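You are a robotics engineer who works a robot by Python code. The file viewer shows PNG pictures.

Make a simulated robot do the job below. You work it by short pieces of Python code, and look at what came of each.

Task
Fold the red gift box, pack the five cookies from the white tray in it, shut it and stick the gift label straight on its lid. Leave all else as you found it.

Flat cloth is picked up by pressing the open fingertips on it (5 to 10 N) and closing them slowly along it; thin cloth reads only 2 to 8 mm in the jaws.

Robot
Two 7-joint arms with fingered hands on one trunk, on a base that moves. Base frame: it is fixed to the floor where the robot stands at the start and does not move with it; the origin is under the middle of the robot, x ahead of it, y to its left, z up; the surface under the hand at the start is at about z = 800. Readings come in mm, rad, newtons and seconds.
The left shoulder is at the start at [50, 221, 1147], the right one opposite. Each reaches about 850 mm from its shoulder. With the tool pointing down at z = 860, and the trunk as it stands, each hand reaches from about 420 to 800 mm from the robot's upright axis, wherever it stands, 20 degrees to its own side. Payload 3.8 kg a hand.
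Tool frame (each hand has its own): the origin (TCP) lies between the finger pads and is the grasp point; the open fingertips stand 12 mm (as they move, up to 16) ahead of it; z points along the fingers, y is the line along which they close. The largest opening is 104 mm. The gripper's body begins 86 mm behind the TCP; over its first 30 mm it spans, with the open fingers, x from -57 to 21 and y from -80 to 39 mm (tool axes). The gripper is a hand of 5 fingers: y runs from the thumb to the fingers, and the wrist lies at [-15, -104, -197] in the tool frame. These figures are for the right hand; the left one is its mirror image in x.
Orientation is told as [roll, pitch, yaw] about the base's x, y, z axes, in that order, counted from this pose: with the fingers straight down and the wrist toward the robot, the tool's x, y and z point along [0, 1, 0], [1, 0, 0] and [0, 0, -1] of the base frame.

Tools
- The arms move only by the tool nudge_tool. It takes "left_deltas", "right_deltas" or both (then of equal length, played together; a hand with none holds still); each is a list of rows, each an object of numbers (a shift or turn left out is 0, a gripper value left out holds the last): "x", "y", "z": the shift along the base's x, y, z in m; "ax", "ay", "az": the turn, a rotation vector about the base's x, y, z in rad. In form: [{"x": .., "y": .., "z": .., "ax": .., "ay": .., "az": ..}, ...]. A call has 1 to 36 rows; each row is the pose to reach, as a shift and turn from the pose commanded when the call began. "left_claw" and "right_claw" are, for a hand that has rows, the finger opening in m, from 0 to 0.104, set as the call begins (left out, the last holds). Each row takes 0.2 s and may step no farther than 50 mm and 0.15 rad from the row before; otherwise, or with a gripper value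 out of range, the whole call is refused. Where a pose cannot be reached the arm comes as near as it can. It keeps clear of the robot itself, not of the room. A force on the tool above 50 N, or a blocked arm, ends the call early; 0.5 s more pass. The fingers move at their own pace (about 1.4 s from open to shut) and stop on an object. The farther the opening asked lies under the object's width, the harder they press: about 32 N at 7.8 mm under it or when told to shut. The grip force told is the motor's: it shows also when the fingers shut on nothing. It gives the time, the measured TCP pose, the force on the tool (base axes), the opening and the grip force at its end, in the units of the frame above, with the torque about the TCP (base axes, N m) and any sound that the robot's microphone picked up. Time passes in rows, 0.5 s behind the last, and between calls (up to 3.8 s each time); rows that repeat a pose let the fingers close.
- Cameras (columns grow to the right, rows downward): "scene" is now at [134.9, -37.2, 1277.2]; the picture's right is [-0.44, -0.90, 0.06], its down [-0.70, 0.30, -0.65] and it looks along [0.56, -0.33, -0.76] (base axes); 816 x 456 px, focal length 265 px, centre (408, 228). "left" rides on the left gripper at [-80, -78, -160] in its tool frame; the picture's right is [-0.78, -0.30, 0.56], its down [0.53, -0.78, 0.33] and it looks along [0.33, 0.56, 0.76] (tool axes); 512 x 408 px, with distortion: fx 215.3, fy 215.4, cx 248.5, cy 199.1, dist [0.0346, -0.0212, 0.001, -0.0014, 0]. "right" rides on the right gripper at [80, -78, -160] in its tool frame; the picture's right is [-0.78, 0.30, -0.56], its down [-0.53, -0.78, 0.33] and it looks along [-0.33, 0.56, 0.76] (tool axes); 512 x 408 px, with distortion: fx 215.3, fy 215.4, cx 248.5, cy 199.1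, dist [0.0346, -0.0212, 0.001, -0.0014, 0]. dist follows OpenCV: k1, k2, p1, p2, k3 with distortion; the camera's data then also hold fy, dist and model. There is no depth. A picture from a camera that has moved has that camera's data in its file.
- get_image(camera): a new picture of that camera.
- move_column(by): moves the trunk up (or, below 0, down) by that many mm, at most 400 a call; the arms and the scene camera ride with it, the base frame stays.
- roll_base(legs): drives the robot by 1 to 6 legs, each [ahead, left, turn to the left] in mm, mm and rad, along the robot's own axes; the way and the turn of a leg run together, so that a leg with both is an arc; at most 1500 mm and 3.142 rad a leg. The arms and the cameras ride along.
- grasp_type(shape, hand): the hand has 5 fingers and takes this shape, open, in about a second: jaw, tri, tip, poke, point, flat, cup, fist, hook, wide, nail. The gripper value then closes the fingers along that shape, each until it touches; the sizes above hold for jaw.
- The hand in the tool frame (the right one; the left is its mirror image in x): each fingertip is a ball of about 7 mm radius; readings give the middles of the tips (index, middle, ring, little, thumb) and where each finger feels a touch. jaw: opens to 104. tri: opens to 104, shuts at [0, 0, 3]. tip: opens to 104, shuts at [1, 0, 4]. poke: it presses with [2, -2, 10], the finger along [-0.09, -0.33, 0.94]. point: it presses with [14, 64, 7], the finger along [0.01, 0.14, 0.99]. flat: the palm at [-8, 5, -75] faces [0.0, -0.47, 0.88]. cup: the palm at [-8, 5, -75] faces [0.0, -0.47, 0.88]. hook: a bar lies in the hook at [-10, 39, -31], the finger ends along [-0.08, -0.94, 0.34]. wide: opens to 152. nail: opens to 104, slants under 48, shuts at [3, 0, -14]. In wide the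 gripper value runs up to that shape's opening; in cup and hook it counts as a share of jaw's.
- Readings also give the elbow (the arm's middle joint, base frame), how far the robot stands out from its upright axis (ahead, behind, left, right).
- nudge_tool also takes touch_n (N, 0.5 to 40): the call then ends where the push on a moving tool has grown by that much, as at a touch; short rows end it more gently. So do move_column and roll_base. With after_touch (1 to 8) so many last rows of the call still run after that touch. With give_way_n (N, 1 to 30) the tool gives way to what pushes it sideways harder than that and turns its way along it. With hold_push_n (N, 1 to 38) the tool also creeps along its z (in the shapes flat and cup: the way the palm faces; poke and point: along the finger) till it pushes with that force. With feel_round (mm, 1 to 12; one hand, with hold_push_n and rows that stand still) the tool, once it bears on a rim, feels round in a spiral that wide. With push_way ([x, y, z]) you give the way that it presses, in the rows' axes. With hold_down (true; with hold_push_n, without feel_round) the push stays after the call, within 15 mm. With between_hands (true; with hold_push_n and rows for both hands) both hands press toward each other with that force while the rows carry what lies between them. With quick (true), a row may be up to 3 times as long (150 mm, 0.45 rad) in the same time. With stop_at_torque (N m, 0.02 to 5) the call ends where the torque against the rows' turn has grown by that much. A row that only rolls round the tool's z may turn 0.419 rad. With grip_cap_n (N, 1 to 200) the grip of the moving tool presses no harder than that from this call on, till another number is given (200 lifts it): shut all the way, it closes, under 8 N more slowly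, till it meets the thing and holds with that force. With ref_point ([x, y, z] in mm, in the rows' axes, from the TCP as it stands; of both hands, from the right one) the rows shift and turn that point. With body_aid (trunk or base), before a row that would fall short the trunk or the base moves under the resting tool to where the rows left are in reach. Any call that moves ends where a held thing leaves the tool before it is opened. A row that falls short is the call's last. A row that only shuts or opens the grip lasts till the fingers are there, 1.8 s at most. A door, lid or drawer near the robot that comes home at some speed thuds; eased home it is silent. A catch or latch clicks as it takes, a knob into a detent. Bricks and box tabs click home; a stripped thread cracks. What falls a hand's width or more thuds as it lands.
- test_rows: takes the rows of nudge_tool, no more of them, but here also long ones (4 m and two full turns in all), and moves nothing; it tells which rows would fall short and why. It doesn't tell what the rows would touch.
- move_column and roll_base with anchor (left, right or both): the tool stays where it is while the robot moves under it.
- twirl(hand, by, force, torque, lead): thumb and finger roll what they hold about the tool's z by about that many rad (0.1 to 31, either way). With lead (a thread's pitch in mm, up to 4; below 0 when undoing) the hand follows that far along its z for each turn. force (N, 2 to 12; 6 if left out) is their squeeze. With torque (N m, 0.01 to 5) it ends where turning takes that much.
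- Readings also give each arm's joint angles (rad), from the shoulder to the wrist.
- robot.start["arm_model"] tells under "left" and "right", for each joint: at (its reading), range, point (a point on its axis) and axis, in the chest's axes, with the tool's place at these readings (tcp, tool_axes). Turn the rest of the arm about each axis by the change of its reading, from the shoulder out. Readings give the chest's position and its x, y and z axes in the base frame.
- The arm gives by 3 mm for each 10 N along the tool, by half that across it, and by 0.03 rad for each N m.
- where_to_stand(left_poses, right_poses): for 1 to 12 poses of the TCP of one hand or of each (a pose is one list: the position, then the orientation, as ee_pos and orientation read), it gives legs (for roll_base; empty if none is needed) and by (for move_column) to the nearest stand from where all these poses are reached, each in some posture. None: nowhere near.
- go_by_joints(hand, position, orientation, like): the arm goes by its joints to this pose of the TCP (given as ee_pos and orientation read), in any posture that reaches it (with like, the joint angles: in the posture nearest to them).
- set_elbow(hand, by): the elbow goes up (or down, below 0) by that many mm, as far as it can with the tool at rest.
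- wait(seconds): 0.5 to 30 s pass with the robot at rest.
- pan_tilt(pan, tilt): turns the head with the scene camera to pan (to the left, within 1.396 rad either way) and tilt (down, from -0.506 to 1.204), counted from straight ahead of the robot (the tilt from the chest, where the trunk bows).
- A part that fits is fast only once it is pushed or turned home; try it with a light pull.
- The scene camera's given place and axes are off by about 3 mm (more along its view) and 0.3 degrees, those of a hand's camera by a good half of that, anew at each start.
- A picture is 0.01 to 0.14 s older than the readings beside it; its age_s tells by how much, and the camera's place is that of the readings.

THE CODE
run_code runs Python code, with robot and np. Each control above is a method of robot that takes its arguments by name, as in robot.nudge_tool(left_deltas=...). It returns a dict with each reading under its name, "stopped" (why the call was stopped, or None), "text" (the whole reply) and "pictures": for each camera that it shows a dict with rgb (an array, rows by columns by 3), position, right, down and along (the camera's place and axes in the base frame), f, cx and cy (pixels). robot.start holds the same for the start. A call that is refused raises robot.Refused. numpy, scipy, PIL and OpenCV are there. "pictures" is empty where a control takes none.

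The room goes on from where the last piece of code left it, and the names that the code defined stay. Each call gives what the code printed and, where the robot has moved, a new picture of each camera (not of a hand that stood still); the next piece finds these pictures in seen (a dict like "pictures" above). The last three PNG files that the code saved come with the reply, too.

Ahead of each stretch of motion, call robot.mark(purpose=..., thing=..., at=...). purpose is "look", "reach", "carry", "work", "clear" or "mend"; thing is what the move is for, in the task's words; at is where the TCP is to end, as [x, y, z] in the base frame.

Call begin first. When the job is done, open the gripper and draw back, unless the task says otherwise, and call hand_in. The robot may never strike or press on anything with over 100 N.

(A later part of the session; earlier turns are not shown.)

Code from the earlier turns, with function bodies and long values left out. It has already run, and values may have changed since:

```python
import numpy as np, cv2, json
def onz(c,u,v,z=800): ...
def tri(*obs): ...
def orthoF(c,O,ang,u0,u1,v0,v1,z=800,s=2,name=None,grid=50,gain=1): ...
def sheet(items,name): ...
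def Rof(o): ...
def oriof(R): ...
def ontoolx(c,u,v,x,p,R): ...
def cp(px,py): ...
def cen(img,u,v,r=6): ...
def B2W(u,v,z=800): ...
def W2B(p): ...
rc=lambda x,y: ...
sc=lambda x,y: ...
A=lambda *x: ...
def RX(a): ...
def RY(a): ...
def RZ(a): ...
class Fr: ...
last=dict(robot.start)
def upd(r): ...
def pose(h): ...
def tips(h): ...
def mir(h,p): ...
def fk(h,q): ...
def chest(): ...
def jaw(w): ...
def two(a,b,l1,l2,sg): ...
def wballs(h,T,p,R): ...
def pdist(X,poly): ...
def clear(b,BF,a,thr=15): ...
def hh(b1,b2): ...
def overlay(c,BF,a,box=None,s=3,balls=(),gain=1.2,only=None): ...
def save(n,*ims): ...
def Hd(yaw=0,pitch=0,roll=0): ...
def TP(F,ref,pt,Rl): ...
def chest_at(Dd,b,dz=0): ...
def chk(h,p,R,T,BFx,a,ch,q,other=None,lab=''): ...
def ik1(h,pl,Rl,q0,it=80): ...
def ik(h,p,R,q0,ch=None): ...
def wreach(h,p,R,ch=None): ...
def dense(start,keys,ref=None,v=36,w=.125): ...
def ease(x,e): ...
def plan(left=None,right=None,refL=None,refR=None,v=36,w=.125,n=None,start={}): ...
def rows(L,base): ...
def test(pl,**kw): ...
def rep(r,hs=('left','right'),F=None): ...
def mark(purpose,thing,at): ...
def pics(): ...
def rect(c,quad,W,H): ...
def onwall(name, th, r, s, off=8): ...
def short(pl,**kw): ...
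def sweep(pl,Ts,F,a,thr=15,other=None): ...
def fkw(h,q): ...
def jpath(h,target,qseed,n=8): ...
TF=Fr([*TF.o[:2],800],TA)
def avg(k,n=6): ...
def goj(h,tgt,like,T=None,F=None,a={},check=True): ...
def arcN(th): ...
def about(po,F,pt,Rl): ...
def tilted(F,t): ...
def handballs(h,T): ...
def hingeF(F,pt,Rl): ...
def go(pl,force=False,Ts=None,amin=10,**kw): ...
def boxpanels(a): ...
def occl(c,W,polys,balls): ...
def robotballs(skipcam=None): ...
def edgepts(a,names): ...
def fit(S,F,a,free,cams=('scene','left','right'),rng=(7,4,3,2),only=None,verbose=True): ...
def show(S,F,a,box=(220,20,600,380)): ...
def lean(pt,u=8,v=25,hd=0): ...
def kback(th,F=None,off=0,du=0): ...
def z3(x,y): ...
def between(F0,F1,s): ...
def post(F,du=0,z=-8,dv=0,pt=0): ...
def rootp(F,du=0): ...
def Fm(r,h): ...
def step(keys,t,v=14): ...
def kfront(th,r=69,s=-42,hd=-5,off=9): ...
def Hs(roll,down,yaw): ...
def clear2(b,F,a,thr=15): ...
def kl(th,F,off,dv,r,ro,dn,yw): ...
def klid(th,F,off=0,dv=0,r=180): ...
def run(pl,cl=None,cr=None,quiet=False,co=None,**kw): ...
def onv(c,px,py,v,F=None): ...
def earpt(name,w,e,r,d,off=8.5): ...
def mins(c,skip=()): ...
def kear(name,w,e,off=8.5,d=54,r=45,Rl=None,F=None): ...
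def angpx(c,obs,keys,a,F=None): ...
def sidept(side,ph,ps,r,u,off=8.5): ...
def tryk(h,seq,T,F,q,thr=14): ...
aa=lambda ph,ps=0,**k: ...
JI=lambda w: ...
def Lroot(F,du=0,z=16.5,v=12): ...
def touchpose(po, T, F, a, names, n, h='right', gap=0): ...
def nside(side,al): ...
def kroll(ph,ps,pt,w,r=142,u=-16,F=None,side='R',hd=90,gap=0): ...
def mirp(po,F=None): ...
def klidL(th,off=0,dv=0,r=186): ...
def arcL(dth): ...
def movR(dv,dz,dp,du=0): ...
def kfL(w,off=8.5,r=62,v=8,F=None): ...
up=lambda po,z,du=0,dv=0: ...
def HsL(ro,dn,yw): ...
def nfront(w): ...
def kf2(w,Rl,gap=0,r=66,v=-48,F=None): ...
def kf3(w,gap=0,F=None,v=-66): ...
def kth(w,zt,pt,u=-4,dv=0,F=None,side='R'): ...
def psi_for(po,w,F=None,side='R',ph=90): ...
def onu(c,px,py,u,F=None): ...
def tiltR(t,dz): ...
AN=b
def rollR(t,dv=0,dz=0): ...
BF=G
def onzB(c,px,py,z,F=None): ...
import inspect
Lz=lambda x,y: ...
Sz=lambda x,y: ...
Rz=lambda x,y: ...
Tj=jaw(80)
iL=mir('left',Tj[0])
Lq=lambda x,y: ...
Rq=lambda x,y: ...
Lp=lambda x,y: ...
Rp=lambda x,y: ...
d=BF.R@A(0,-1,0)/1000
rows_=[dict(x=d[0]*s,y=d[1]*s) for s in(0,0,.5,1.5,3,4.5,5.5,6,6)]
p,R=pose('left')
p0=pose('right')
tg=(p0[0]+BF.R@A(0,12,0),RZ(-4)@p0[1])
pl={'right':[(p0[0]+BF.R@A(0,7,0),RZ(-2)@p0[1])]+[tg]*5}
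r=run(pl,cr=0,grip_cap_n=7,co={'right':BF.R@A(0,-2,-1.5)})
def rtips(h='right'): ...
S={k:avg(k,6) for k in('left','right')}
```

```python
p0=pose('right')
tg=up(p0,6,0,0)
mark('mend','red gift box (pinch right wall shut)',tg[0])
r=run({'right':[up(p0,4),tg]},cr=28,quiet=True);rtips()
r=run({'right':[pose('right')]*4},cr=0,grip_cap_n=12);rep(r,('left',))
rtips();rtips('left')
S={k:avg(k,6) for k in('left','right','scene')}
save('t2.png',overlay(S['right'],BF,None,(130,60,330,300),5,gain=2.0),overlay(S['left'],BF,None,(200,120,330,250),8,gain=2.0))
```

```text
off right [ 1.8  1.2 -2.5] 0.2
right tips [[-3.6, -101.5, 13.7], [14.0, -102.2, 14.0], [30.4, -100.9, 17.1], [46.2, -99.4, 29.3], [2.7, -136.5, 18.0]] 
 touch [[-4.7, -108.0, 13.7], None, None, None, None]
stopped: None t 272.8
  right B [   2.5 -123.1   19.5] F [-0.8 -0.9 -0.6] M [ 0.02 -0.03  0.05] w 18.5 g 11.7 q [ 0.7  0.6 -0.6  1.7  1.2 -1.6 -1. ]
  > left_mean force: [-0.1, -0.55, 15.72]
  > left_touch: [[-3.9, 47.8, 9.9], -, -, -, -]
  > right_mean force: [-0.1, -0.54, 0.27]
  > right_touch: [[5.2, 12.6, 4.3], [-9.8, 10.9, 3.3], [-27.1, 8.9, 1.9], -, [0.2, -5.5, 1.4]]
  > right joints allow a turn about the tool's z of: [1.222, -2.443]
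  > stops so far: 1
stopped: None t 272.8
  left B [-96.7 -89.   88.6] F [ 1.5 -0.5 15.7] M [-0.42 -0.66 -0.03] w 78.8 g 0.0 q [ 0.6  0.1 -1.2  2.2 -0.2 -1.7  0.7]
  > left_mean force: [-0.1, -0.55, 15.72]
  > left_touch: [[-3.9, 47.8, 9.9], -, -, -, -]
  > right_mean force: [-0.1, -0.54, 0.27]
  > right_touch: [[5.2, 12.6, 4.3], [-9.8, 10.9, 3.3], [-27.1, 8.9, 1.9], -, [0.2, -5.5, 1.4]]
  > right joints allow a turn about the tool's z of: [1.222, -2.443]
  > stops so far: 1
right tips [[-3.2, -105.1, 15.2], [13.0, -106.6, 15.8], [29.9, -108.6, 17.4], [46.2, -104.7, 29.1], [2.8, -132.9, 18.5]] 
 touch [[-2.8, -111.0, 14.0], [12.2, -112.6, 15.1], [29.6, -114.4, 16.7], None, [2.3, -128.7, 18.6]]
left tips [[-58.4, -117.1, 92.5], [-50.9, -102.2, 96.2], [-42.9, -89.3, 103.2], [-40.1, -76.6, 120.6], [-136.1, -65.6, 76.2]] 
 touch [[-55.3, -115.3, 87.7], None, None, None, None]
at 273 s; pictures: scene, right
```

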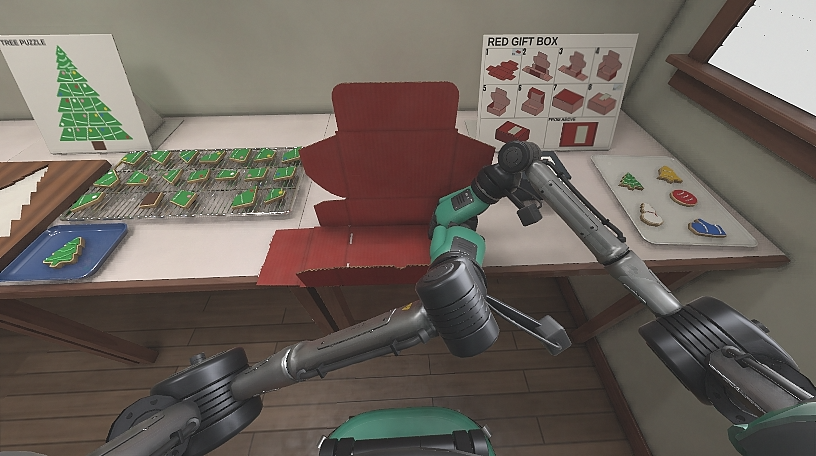

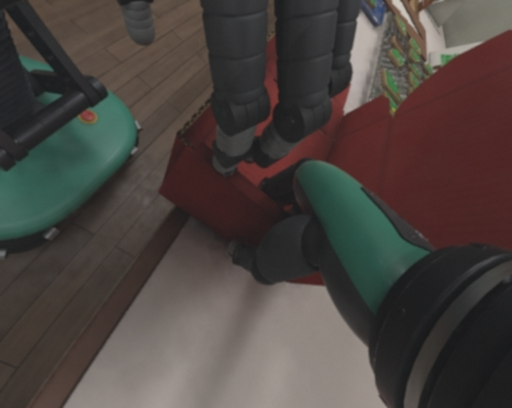

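```python
r=run({'right':[pose('right')]*3},cr=0,grip_cap_n=200);rep(r,('left',))
rtips();print(last['right_fingertips'])
```

```text
stopped: None t 273.9
  right B [   3.3 -122.7   18.7] F [ 1.8 -1.6 -0.6] M [0.07 0.02 0.09] w 13.8 g 32.3 q [ 0.7  0.6 -0.6  1.7  1.3 -1.6 -1. ]
  > left_mean force: [-0.26, -0.08, 15.41]
  > left_touch: [[-3.1, 48.2, 9.1], -, -, -, -]
  > right_mean force: [0.69, -1.96, -0.1]
  > right_touch: [[7.0, 10.0, 3.2], [-9.4, 9.4, 3.1], [-26.3, 8.2, -0.6], -, [1.2, -0.4, -0.2]]
  > right joints allow a turn about the tool's z of: [1.222, -2.443]
  > stops so far: 1
stopped: None t 273.9
  left B [-95.8 -88.3  86.2] F [ 0.5  0.5 15.2] M [-0.36 -0.67 -0.01] w 78.8 g 0.0 q [ 0.6  0.1 -1.2  2.2 -0.2 -1.7  0.7]
  > left_mean force: [-0.26, -0.08, 15.41]
  > left_touch: [[-3.1, 48.2, 9.1], -, -, -, -]
  > right_mean force: [0.69, -1.96, -0.1]
  > right_touch: [[7.0, 10.0, 3.2], [-9.4, 9.4, 3.1], [-26.3, 8.2, -0.6], -, [1.2, -0.4, -0.2]]
  > right joints allow a turn about the tool's z of: [1.222, -2.443]
  > stops so far: 1
right tips [[-3.6, -108.9, 14.7], [13.0, -109.3, 15.2], [30.6, -108.8, 18.2], [44.9, -104.9, 29.8], [2.1, -126.5, 19.0]] 
 touch [[-3.7, -113.1, 14.6], [12.7, -113.6, 14.7], [29.6, -114.4, 18.5], None, [2.1, -123.1, 18.9]]
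[[6.9, 14.1, 2.7], [-9.7, 13.7, 2.2], [-27.3, 13.8, -0.9], [-41.6, 16.6, -12.8], [1.2, -3.8, 0.1]]
at 274 s; pictures: scene, right
```

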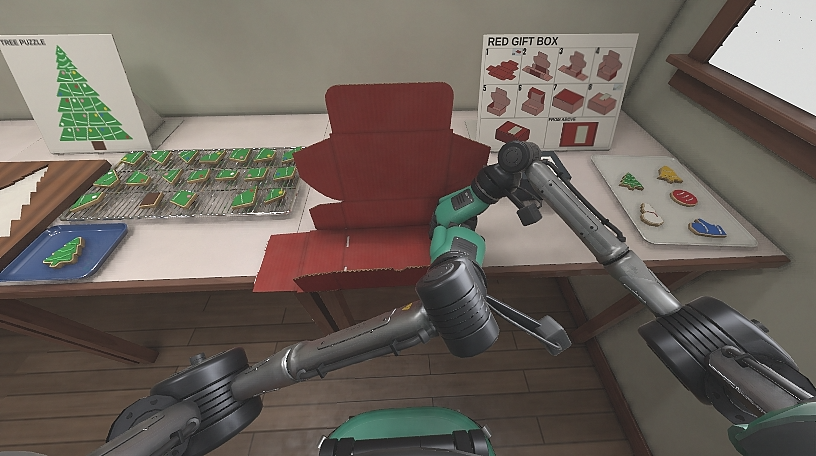

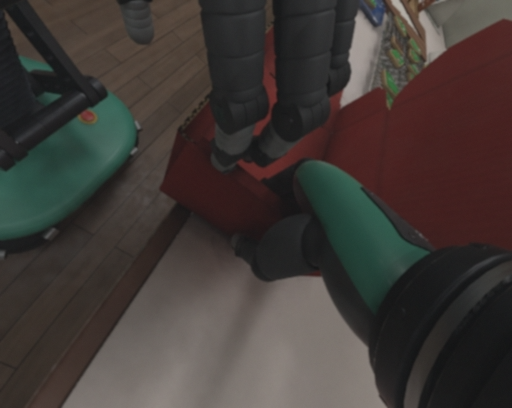

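```python
mark('work','red gift box (press ridge, tabs into slots)',pose('left')[0]+[0,0,-5])
r=upd(robot.nudge_tool(left_deltas=[dict(z=-s/1000) for s in(2,4,6,8,10,12)],touch_n=14));rep(r)
rtips();rtips('left');print(last['left_fingertips'][0])
S={k:avg(k,6) for k in('left','right')}
save('t2.png',overlay(S['right'],BF,None,(150,90,290,230),7,gain=2.4),overlay(S['left'],BF,None,(210,150,320,250),8,gain=2.4))
```

```text
stopped: None t 275.6
  left B [-96.  -88.2  72.3] F [-0.5 -0.9  8.8] M [-0.25 -0.42  0.  ] w 79.4 g 0.1 q [ 0.6  0.2 -1.2  2.2 -0.2 -1.7  0.7]
  right B [   2.7 -122.4   18.8] F [-0.4  0.1  0.2] M [0.07 0.03 0.08] w 13.1 g 32.3 q [ 0.7  0.6 -0.6  1.7  1.3 -1.6 -1. ]
  > left_touch: [[-7.7, 45.8, 5.5], [7.7, 52.0, -2.2], -, -, -]
  > right_touch: [[6.6, 10.5, 2.1], [-10.5, 8.8, 3.2], [-26.4, 6.9, -0.4], -, [0.7, -0.6, -0.4]]
  > left joints allow a turn about the tool's z of: [4.189, -0.698]
  > stops so far: 1
right tips [[-4.6, -107.9, 15.0], [14.0, -108.9, 15.0], [29.9, -110.0, 18.4], [44.4, -104.7, 29.8], [0.3, -126.1, 19.2]] 
 touch [[-3.9, -112.2, 15.7], [13.2, -114.0, 14.7], [29.1, -115.5, 18.4], None, [2.0, -123.0, 19.3]]
left tips [[-59.5, -120.9, 74.3], [-50.2, -99.1, 80.3], [-42.1, -88.6, 86.5], [-39.2, -76.0, 104.0], [-135.5, -64.6, 60.4]] 
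 touch [[-59.3, -117.1, 74.0], [-48.9, -107.4, 85.6], None, None, None]
[-11.0, 47.6, 4.9]
at 276 s; pictures: scene, left, t2.png
```

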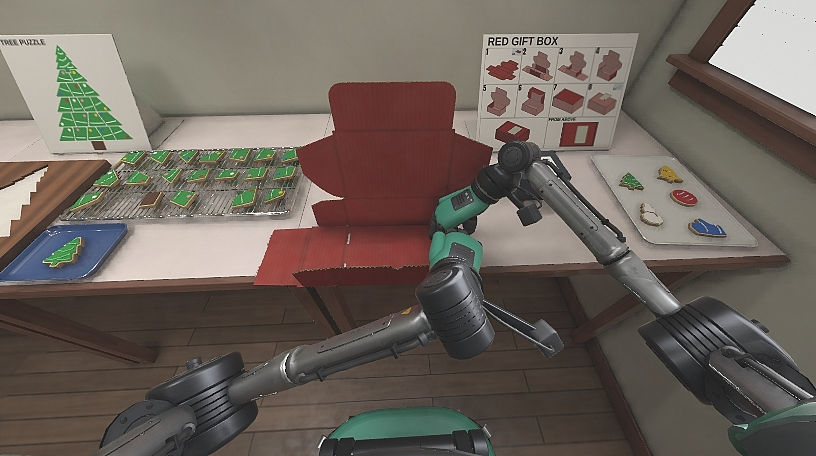

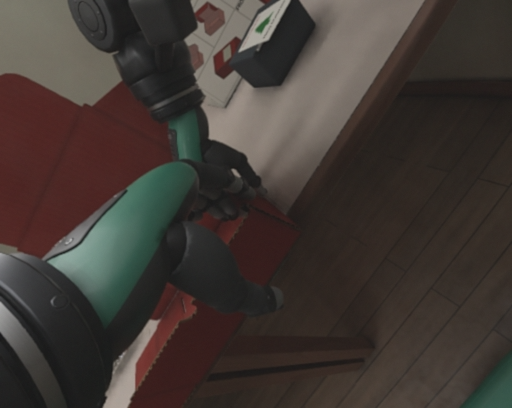

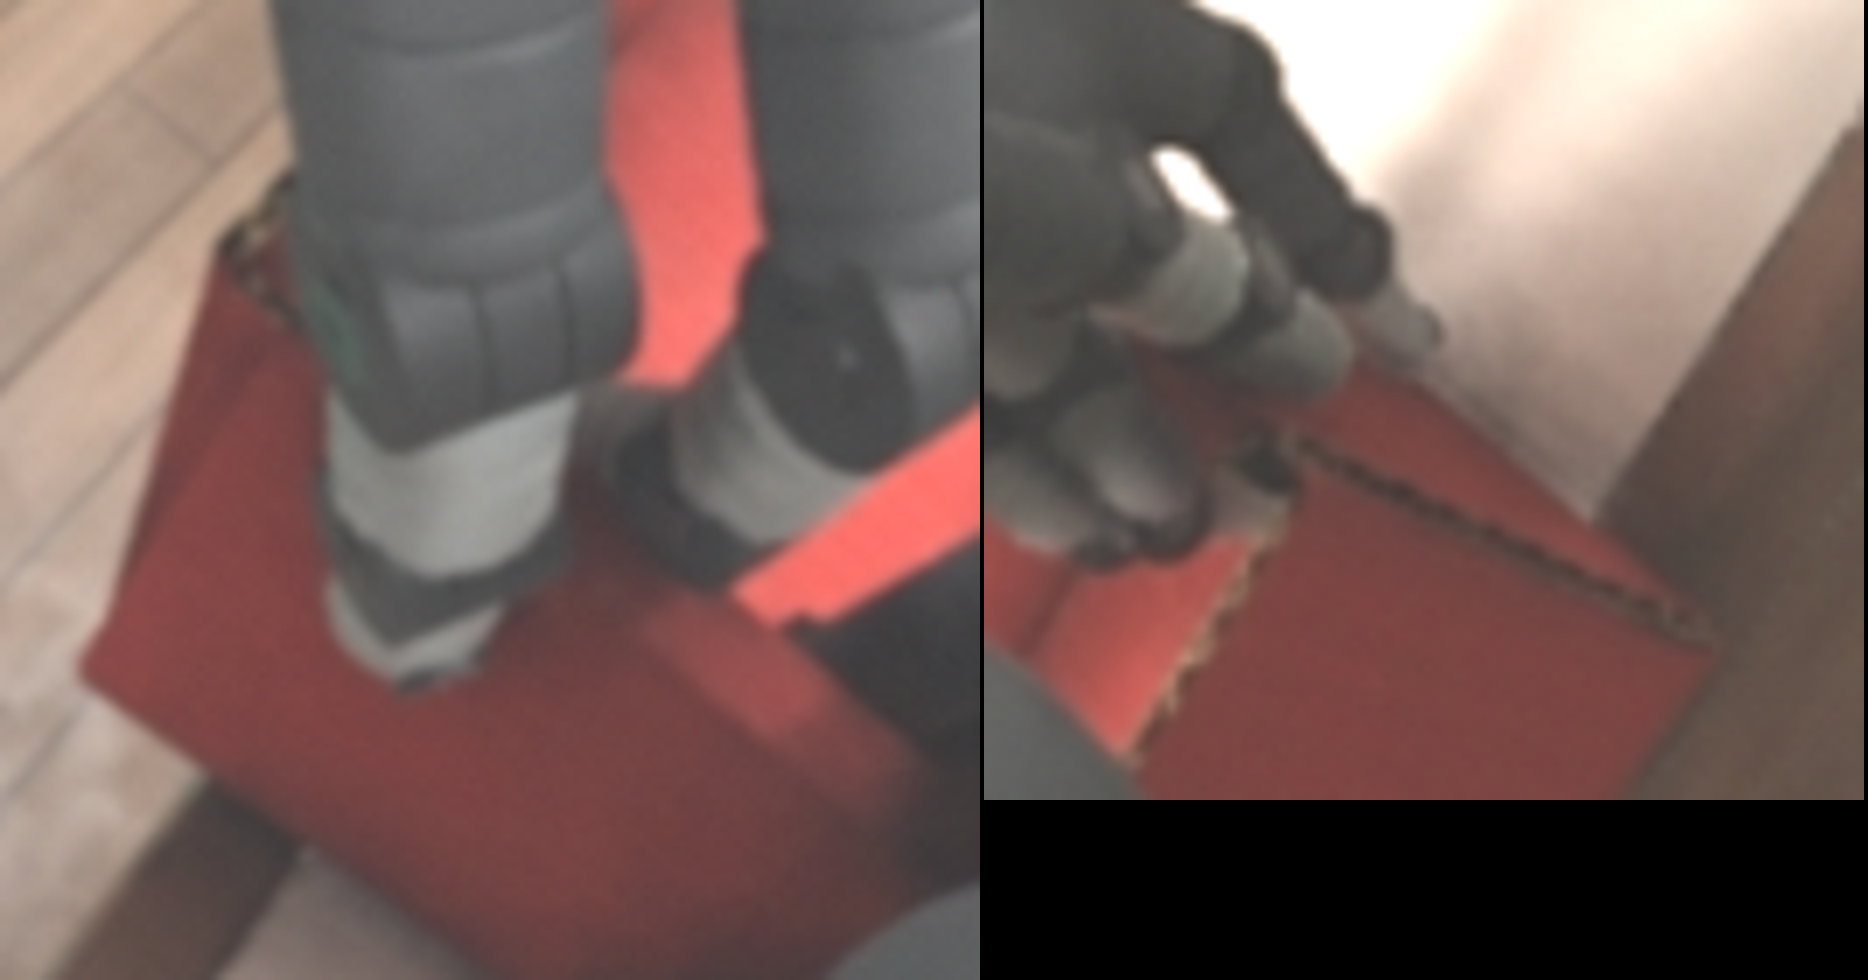

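```python
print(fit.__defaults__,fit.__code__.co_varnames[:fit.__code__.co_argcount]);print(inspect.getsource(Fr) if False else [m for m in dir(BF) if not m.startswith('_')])
S={k:avg(k,6) for k in('scene','left','right')}
F2,A2=fit(S,BF,AN,['front','back','lid'])
print(TF.l(F2.o),F2.deg-TF.deg,A2)
show(S,F2,A2)
```

```text
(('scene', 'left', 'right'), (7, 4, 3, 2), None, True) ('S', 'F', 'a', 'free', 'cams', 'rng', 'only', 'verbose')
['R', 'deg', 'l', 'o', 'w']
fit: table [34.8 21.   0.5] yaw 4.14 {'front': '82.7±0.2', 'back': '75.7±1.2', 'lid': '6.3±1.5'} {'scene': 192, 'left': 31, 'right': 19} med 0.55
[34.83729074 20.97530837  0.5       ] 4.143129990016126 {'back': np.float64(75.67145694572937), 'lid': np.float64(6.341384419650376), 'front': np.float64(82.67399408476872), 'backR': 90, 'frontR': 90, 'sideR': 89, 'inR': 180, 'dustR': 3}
at 276 s; pictures: t1.png, t2.png
```

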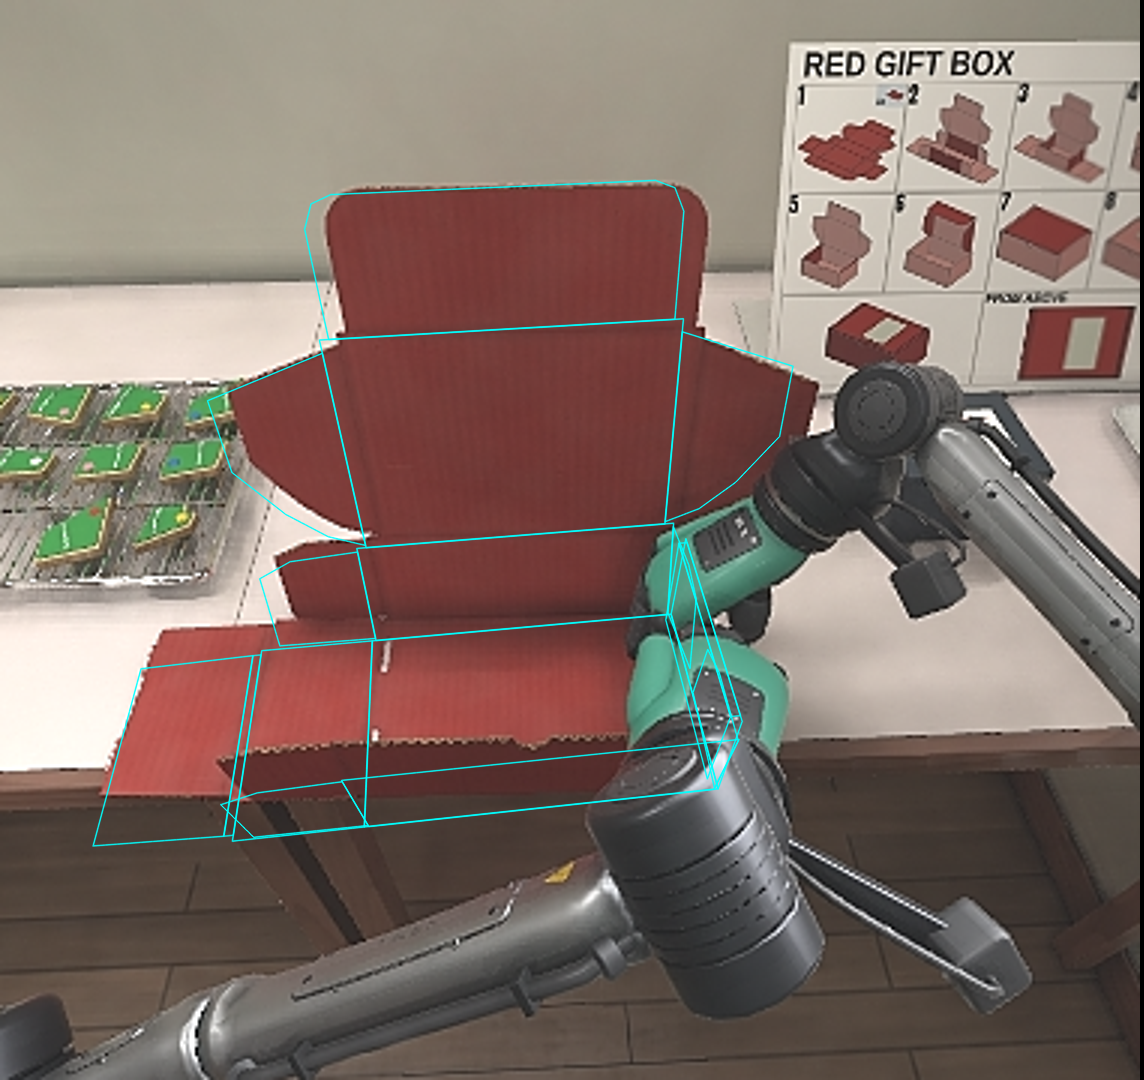

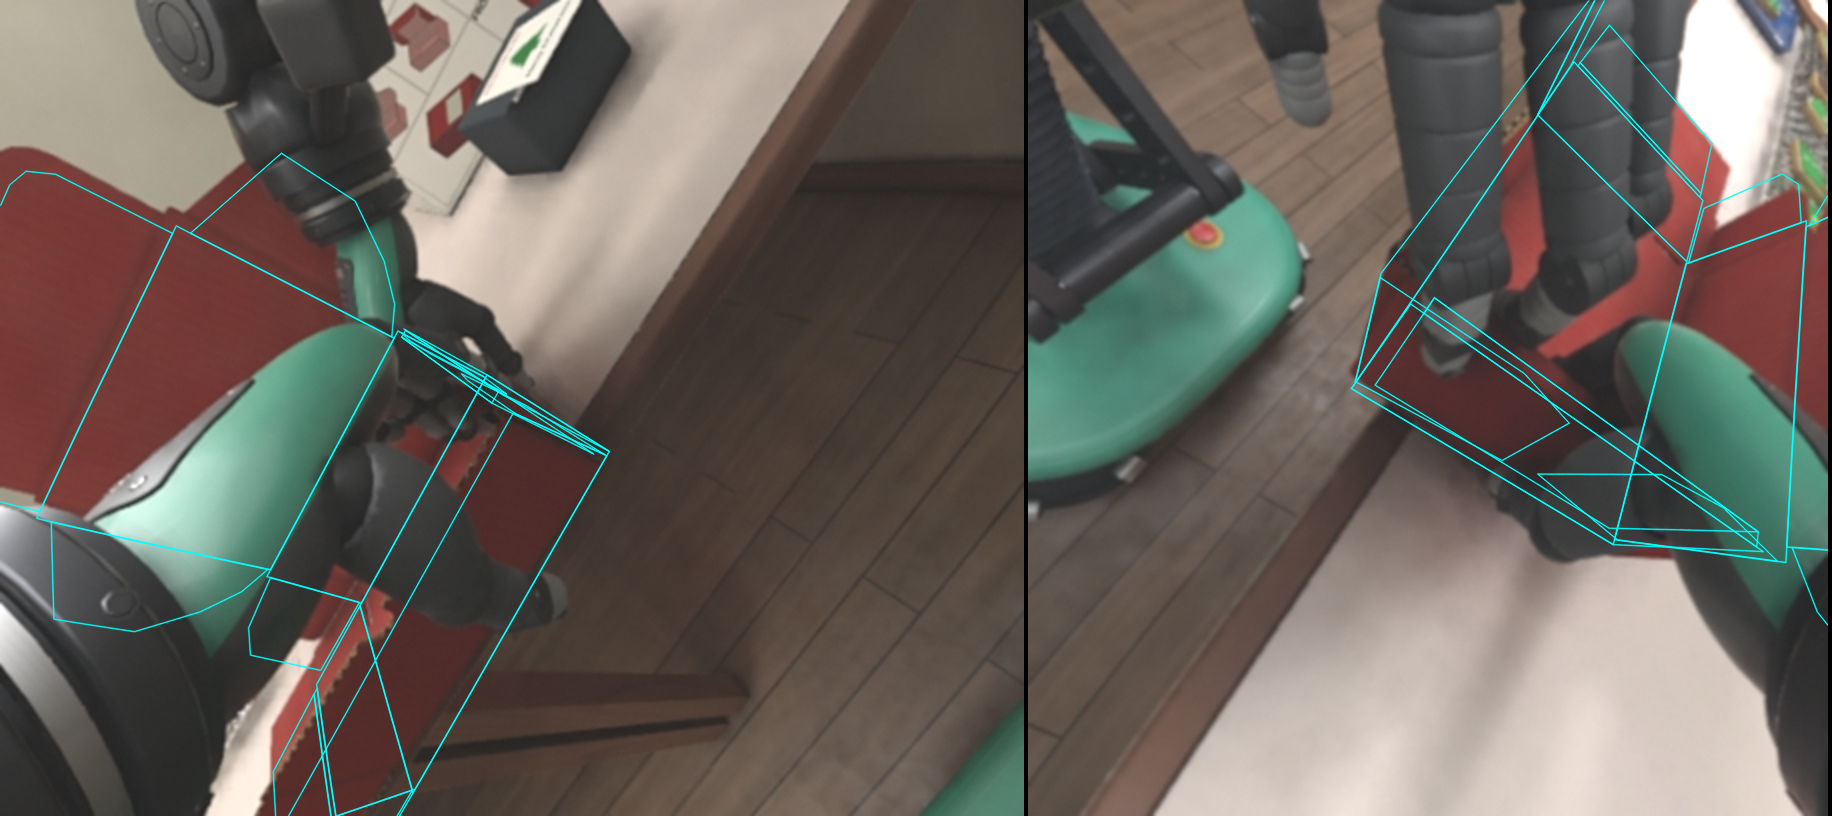

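```python
def consts(c):
    o=[]
    for x in c.co_consts:
        o+=consts(x) if hasattr(x,'co_consts') else [x]
    return o
print([x for x in consts(fit.__code__) if isinstance(x,(str,tuple))])
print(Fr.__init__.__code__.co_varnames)
```

```text
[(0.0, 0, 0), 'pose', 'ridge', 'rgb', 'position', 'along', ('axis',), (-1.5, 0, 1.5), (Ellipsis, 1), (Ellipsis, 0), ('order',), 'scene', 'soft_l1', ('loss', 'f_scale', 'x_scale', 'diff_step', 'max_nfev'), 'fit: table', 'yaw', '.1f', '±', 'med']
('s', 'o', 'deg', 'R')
at 276 s; pictures: none, as the robot has not moved
```

```python
F0=Fr(BF.w([8,-6,0]),BF.deg-4)
F2,A2=fit(S,F0,AN,['pose','front','back','lid'],cams=('scene','left'))
show(S,F2,A2)
```

```text
fit: table [45.3 20.8  0.5] yaw -0.89 {'front': '84.7±0.3', 'back': '85.7±0.7', 'lid': '-2.6±1.0'} {'scene': 420, 'left': 65} med 0.31
at 276 s; pictures: t1.png, t2.png
```

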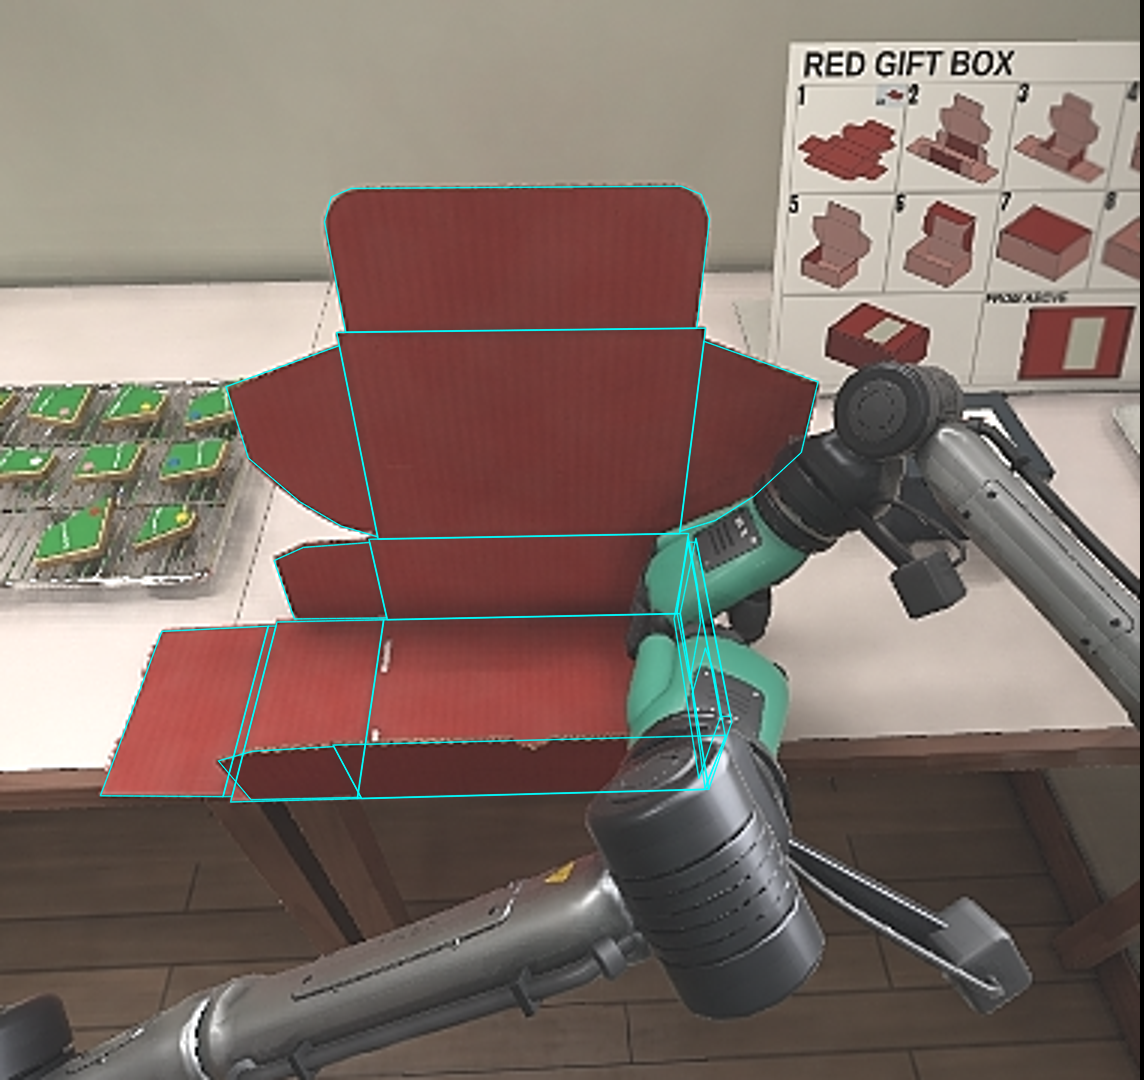

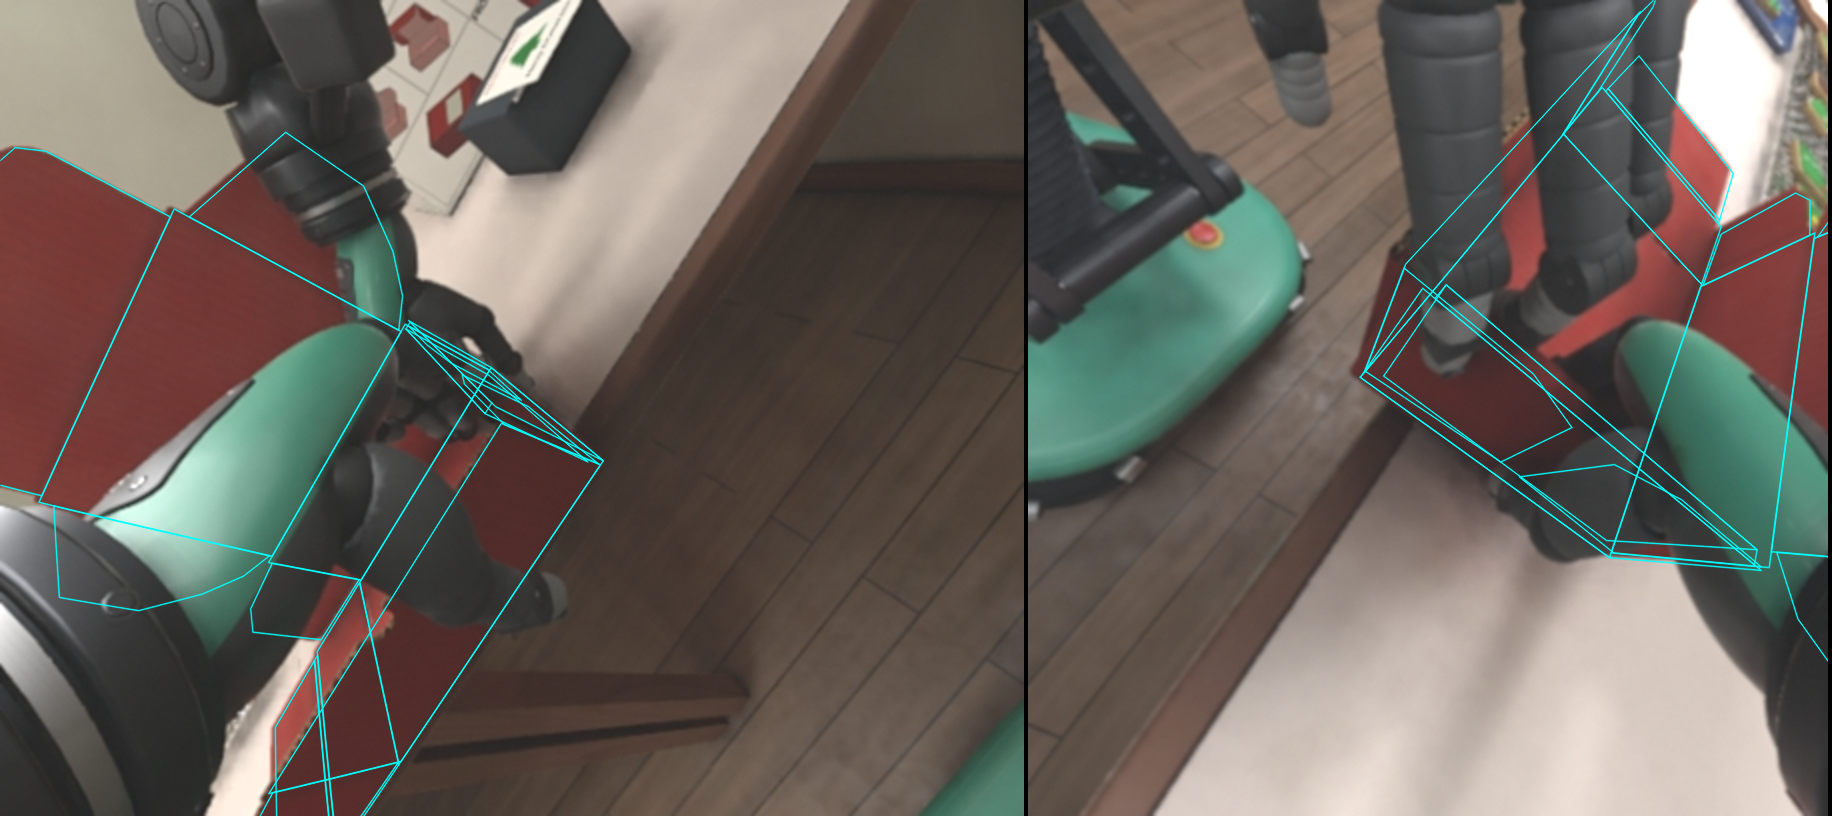

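```python
BF,AN=F2,A2
p0=pose('left')
kH=TP(BF,[0,0,0],[-4,50,20],Hd(-84,0))
k=[up(p0,26,0,0),TP(BF,iL,[-50,-80,125],Hd(-36,6,10)),TP(BF,iL,[-22,-25,118],Hd(-64,0,3)),up(kH,45,0,-6),kH]
pl=plan(left=k,refL=iL,v=36);print(short(pl))
print(sweep({'left':pl['left'][2:]},{'left':Tj},BF,AN,thr=14))
mark('mend','red gift box (hold base)',kH[0])
r=run(pl,co={'left':[0,0,-4.5]})
r=upd(robot.nudge_tool(left_deltas=[{}]*5,hold_push_n=28,push_way=[0,0,-1],hold_down=True));rep(r)
rtips()
S={k:avg(k,6) for k in('scene','left','right')}
F2,A2=fit(S,BF,AN,['pose','front','back','lid'],cams=('scene','left'),rng=(12,7,4,3,2))
save('t1.png',overlay(S['left'],BF,None,(150,0,330,180),6,gain=2.0))
```

```text
N=12 every row is in reach
{'hands': (26, 'm2', 'palm', 0), 'l:base': (7, 'm2', 9), 'l:table': (10, 'm2', 9)}
stopped: None t 279.2
  left B [-4.3 50.5 20.3] F [-0.9  0.1  0.1] M [-0.01 -0.03  0.01] w 78.3 g 0.1 q [ 0.7  0.5 -0.7  1.7  1.2 -1.4 -0.7]
  > right_touch: [[8.6, 9.8, 2.7], [-10.4, 7.5, 3.7], [-27.1, 5.3, 0.3], -, [1.7, -0.8, 1.0]]
  > left joints allow a turn about the tool's z of: [2.618, -2.443]
  > stops so far: 1
  off left [-0.3  0.5  0.3] 1.7
stopped: None t 280.7
  left B [-5.6 47.  12.4] F [-4.2  4.9 27.9] M [-0.9  -0.07 -0.12] w 78.5 g 0.0 q [ 0.7  0.5 -0.7  1.7  1.2 -1.4 -0.8]
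  right B [   3.9 -119.4   19.3] F [ 4.5 -0.1  0. ] M [ 0.02 -0.05 -0.08] w 9.9 g 31.6 q [ 0.7  0.6 -0.6  1.7  1.2 -1.6 -1. ]
  > left_mean force: [-0.77, 2.65, 16.8]
  > left_still pressing with: 28
  > left_touch: [[-9.9, 50.3, 10.7], [7.1, 45.5, 10.7], -, -, [-3.2, -53.9, 10.4]]
  > right_mean force: [3.42, -0.95, 0.2]
  > right_touch: [[8.9, 9.8, 2.6], [-11.1, 7.3, 2.9], [-27.5, 5.5, -0.4], -, [-0.4, -0.7, 0.8]]
  > left joints allow a turn about the tool's z of: [2.443, -2.443]
  > stops so far: 1
right tips [[-3.5, -106.7, 15.3], [13.9, -107.0, 15.4], [30.6, -107.8, 19.7], [44.2, -100.5, 30.0], [3.3, -124.9, 18.2]] 
 touch [[-5.7, -110.6, 15.8], [14.4, -111.5, 15.7], [30.9, -111.7, 19.2], None, [4.4, -120.1, 18.6]]
fit: table [51.8 18.7  0.5] yaw -3.63 {'front': '85.0±0.3', 'back': '86.2±1.2', 'lid': '-3.8±1.9'} {'scene': 341, 'left': 68} med 0.32
at 281 s; pictures: scene, right, left, t1.png
```

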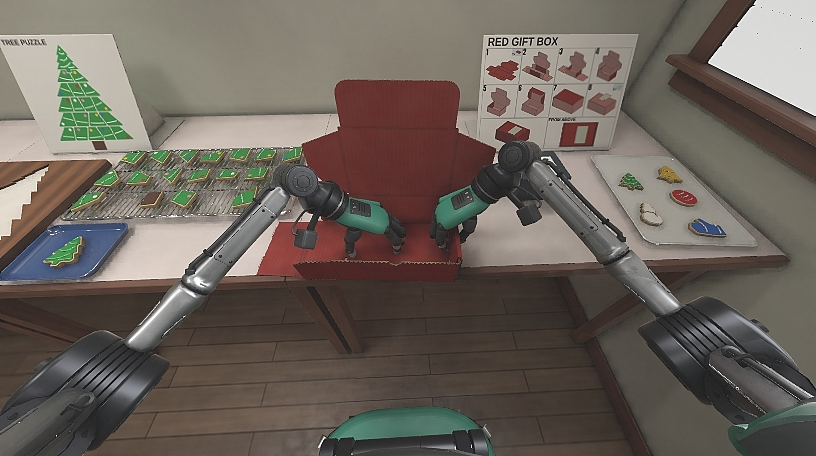

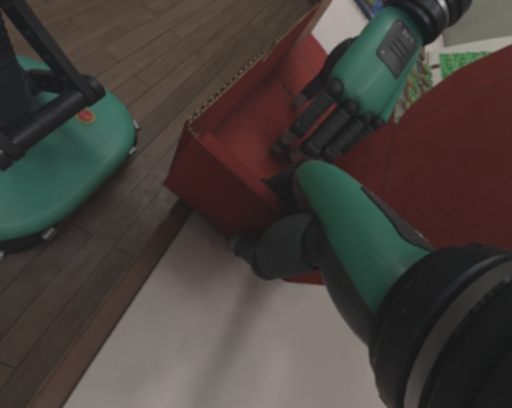

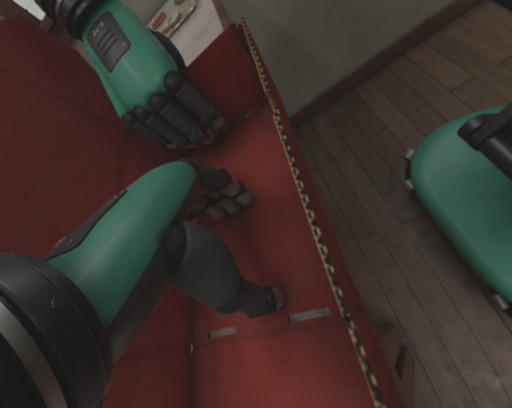

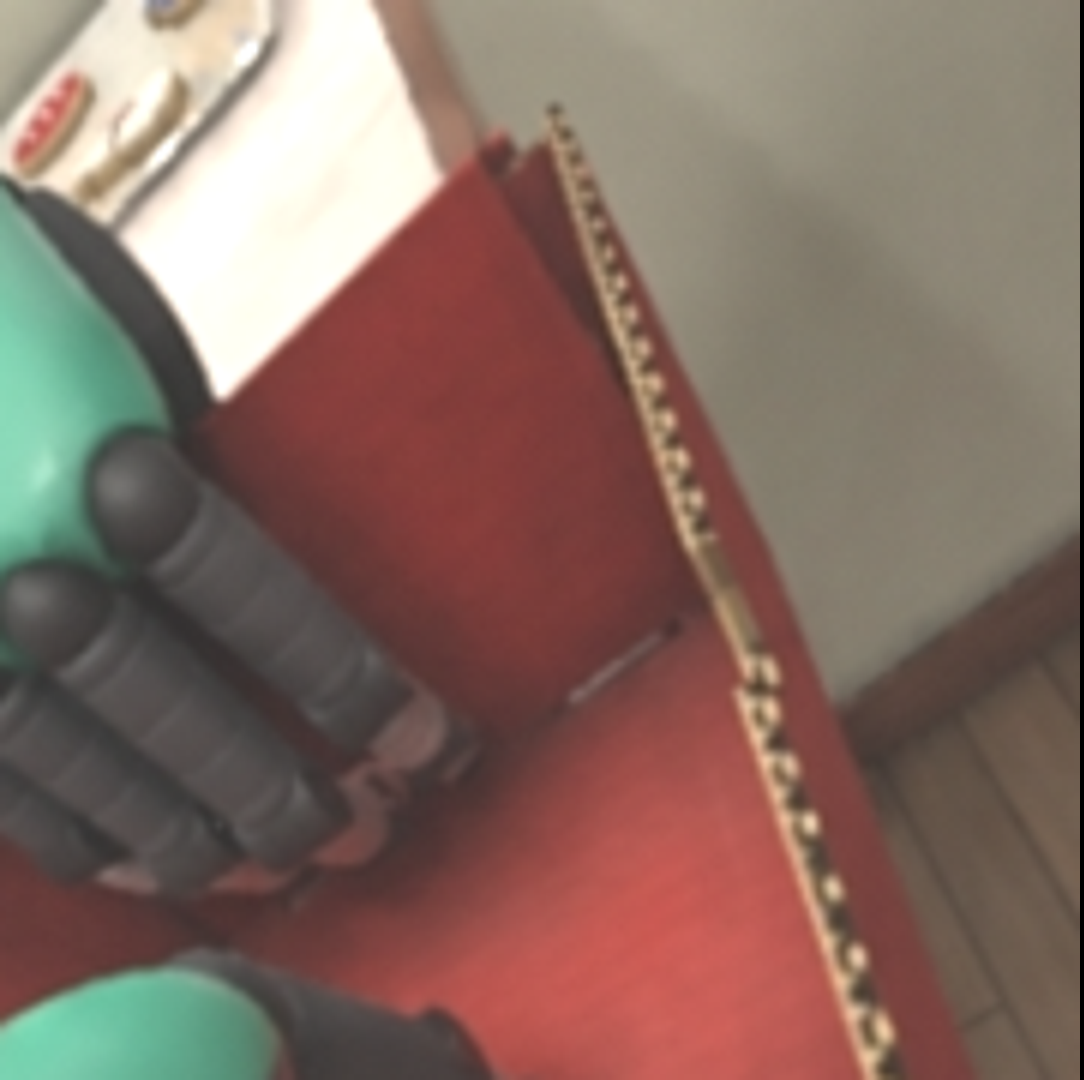

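```python
BF,AN=F2,A2
S={k:avg(k,14) for k in('left','right')}
save('t1.png',overlay(S['left'],BF,None,(232,92,272,128),24,gain=3.2))
save('t2.png',overlay(S['left'],BF,None,(212,8,262,48),18,gain=2.2),overlay(S['right'],BF,None,(170,105,230,165),14,gain=2.6))
rtips()
```

```text
right tips [[-5.0, -105.0, 15.3], [12.4, -104.5, 15.4], [29.1, -104.5, 19.7], [42.4, -96.5, 30.0], [2.6, -122.9, 18.2]] 
 touch [[-7.0, -109.1, 15.8], [13.1, -109.0, 15.7], [29.6, -108.4, 19.2], None, [3.5, -118.1, 18.6]]
at 281 s; pictures: t1.png, t2.png
```

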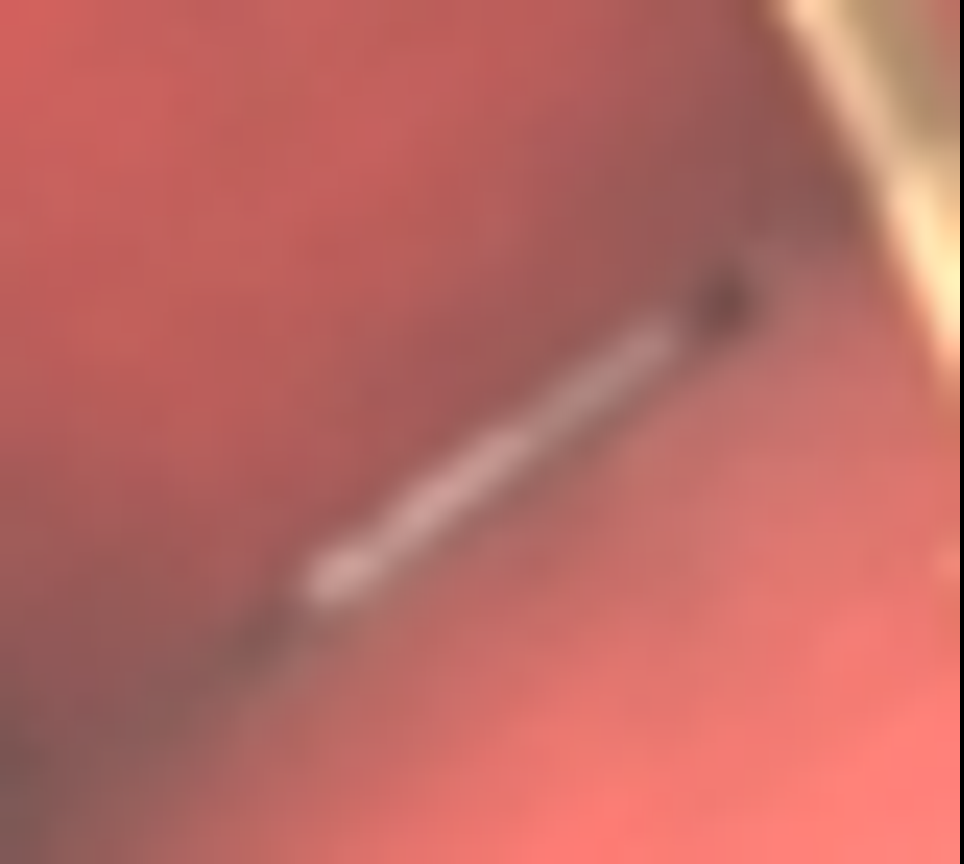

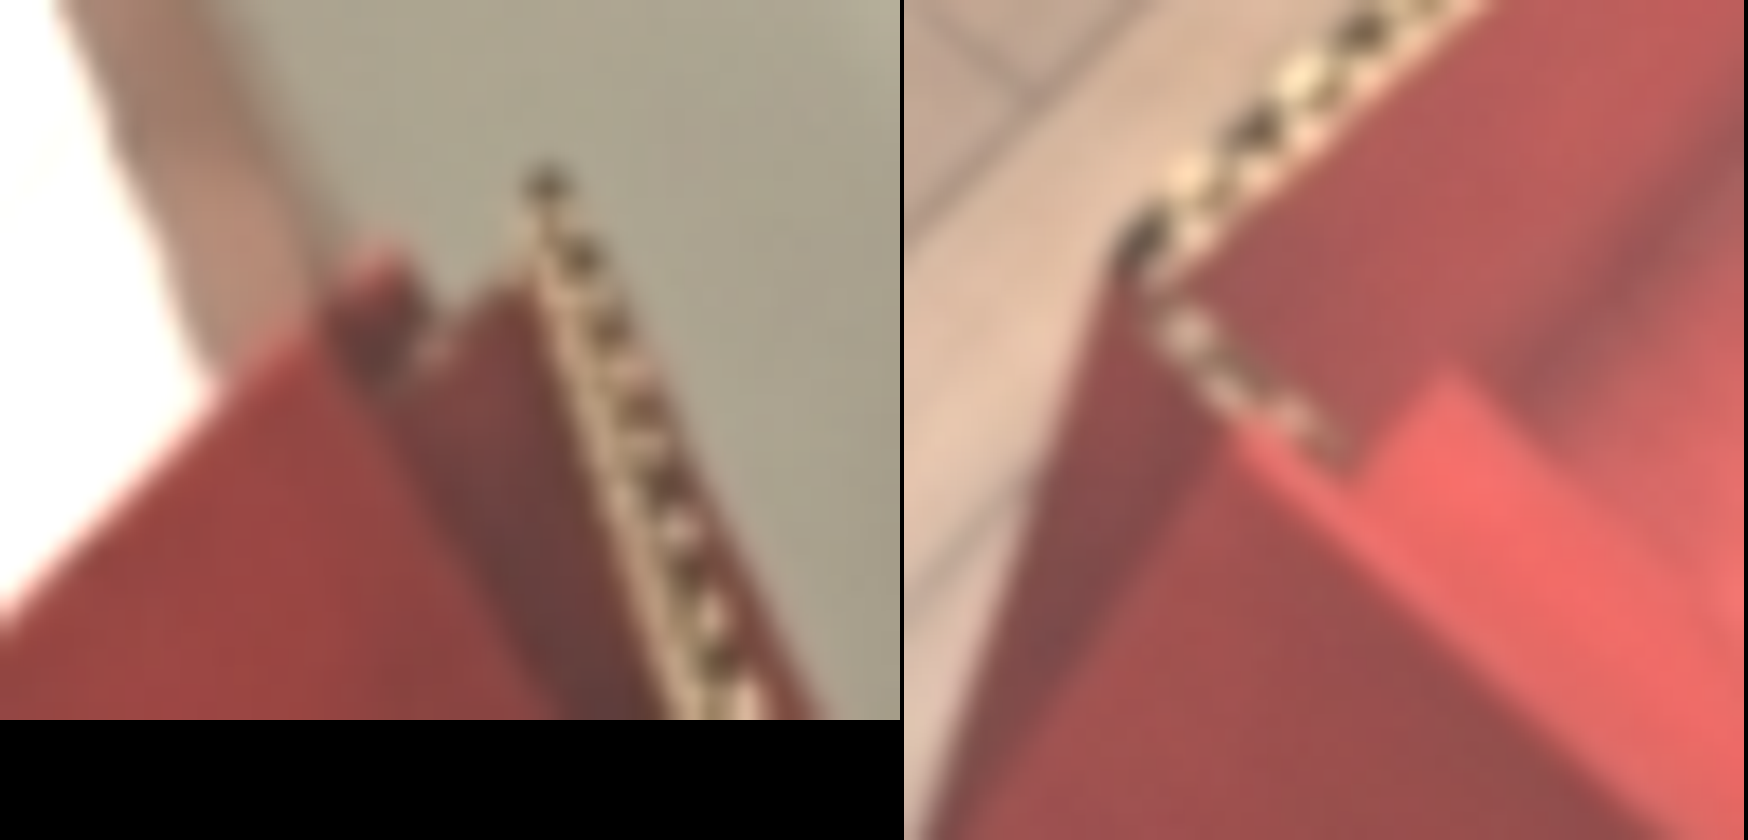

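```python
Lq=lambda x,y:(S['left'],212+x/18-.5,8+y/18-.5);Rq=lambda x,y:(S['right'],170+(x-844-60)/14-.5,105+y/14-.5)
for n,a,b in(('inner top',(305,315),(1445,368)),('ridge outer',(335,282),(1352,492)),('outer wall top',(392,243),(1243,430)),('front corner',(546,182),(1135,232))):
    p,e=tri(Lq(*a),Rq(*b));print(n,BF.l(p).round(1),np.round(e,1))
Lq=lambda x,y:(S['left'],232+x/24-.5,92+y/24-.5)
print([onv(*Lq(*q),-110).round(1) for q in((665,332),(322,588))],[onzB(*Lq(*q),2.6).round(1) for q in((725,300),(265,638))])
print(BF.l(S['left']['position']),BF.l(S['right']['position']))
```

```text
inner top [ -76.4 -111.5   89.4] [0.8 0.8]
ridge outer [ -76.8 -117.6   87.3] [0.1 0.1]
outer wall top [ -80.5 -118.2   86.5] [0.6 0.6]
front corner [ -88.4 -113.9   85.4] [0.6 0.6]
[array([ -54. , -110. ,    5.5]), array([ -32.2, -110. ,    5.2])] [array([ -56.6, -113.2,    2.6]), array([ -27.1, -113. ,    2.6])]
[-105.53814492  115.88900415  171.6       ] [ -69.34622675 -190.10013791  187.        ]
at 281 s; pictures: none, as the robot has not moved
```

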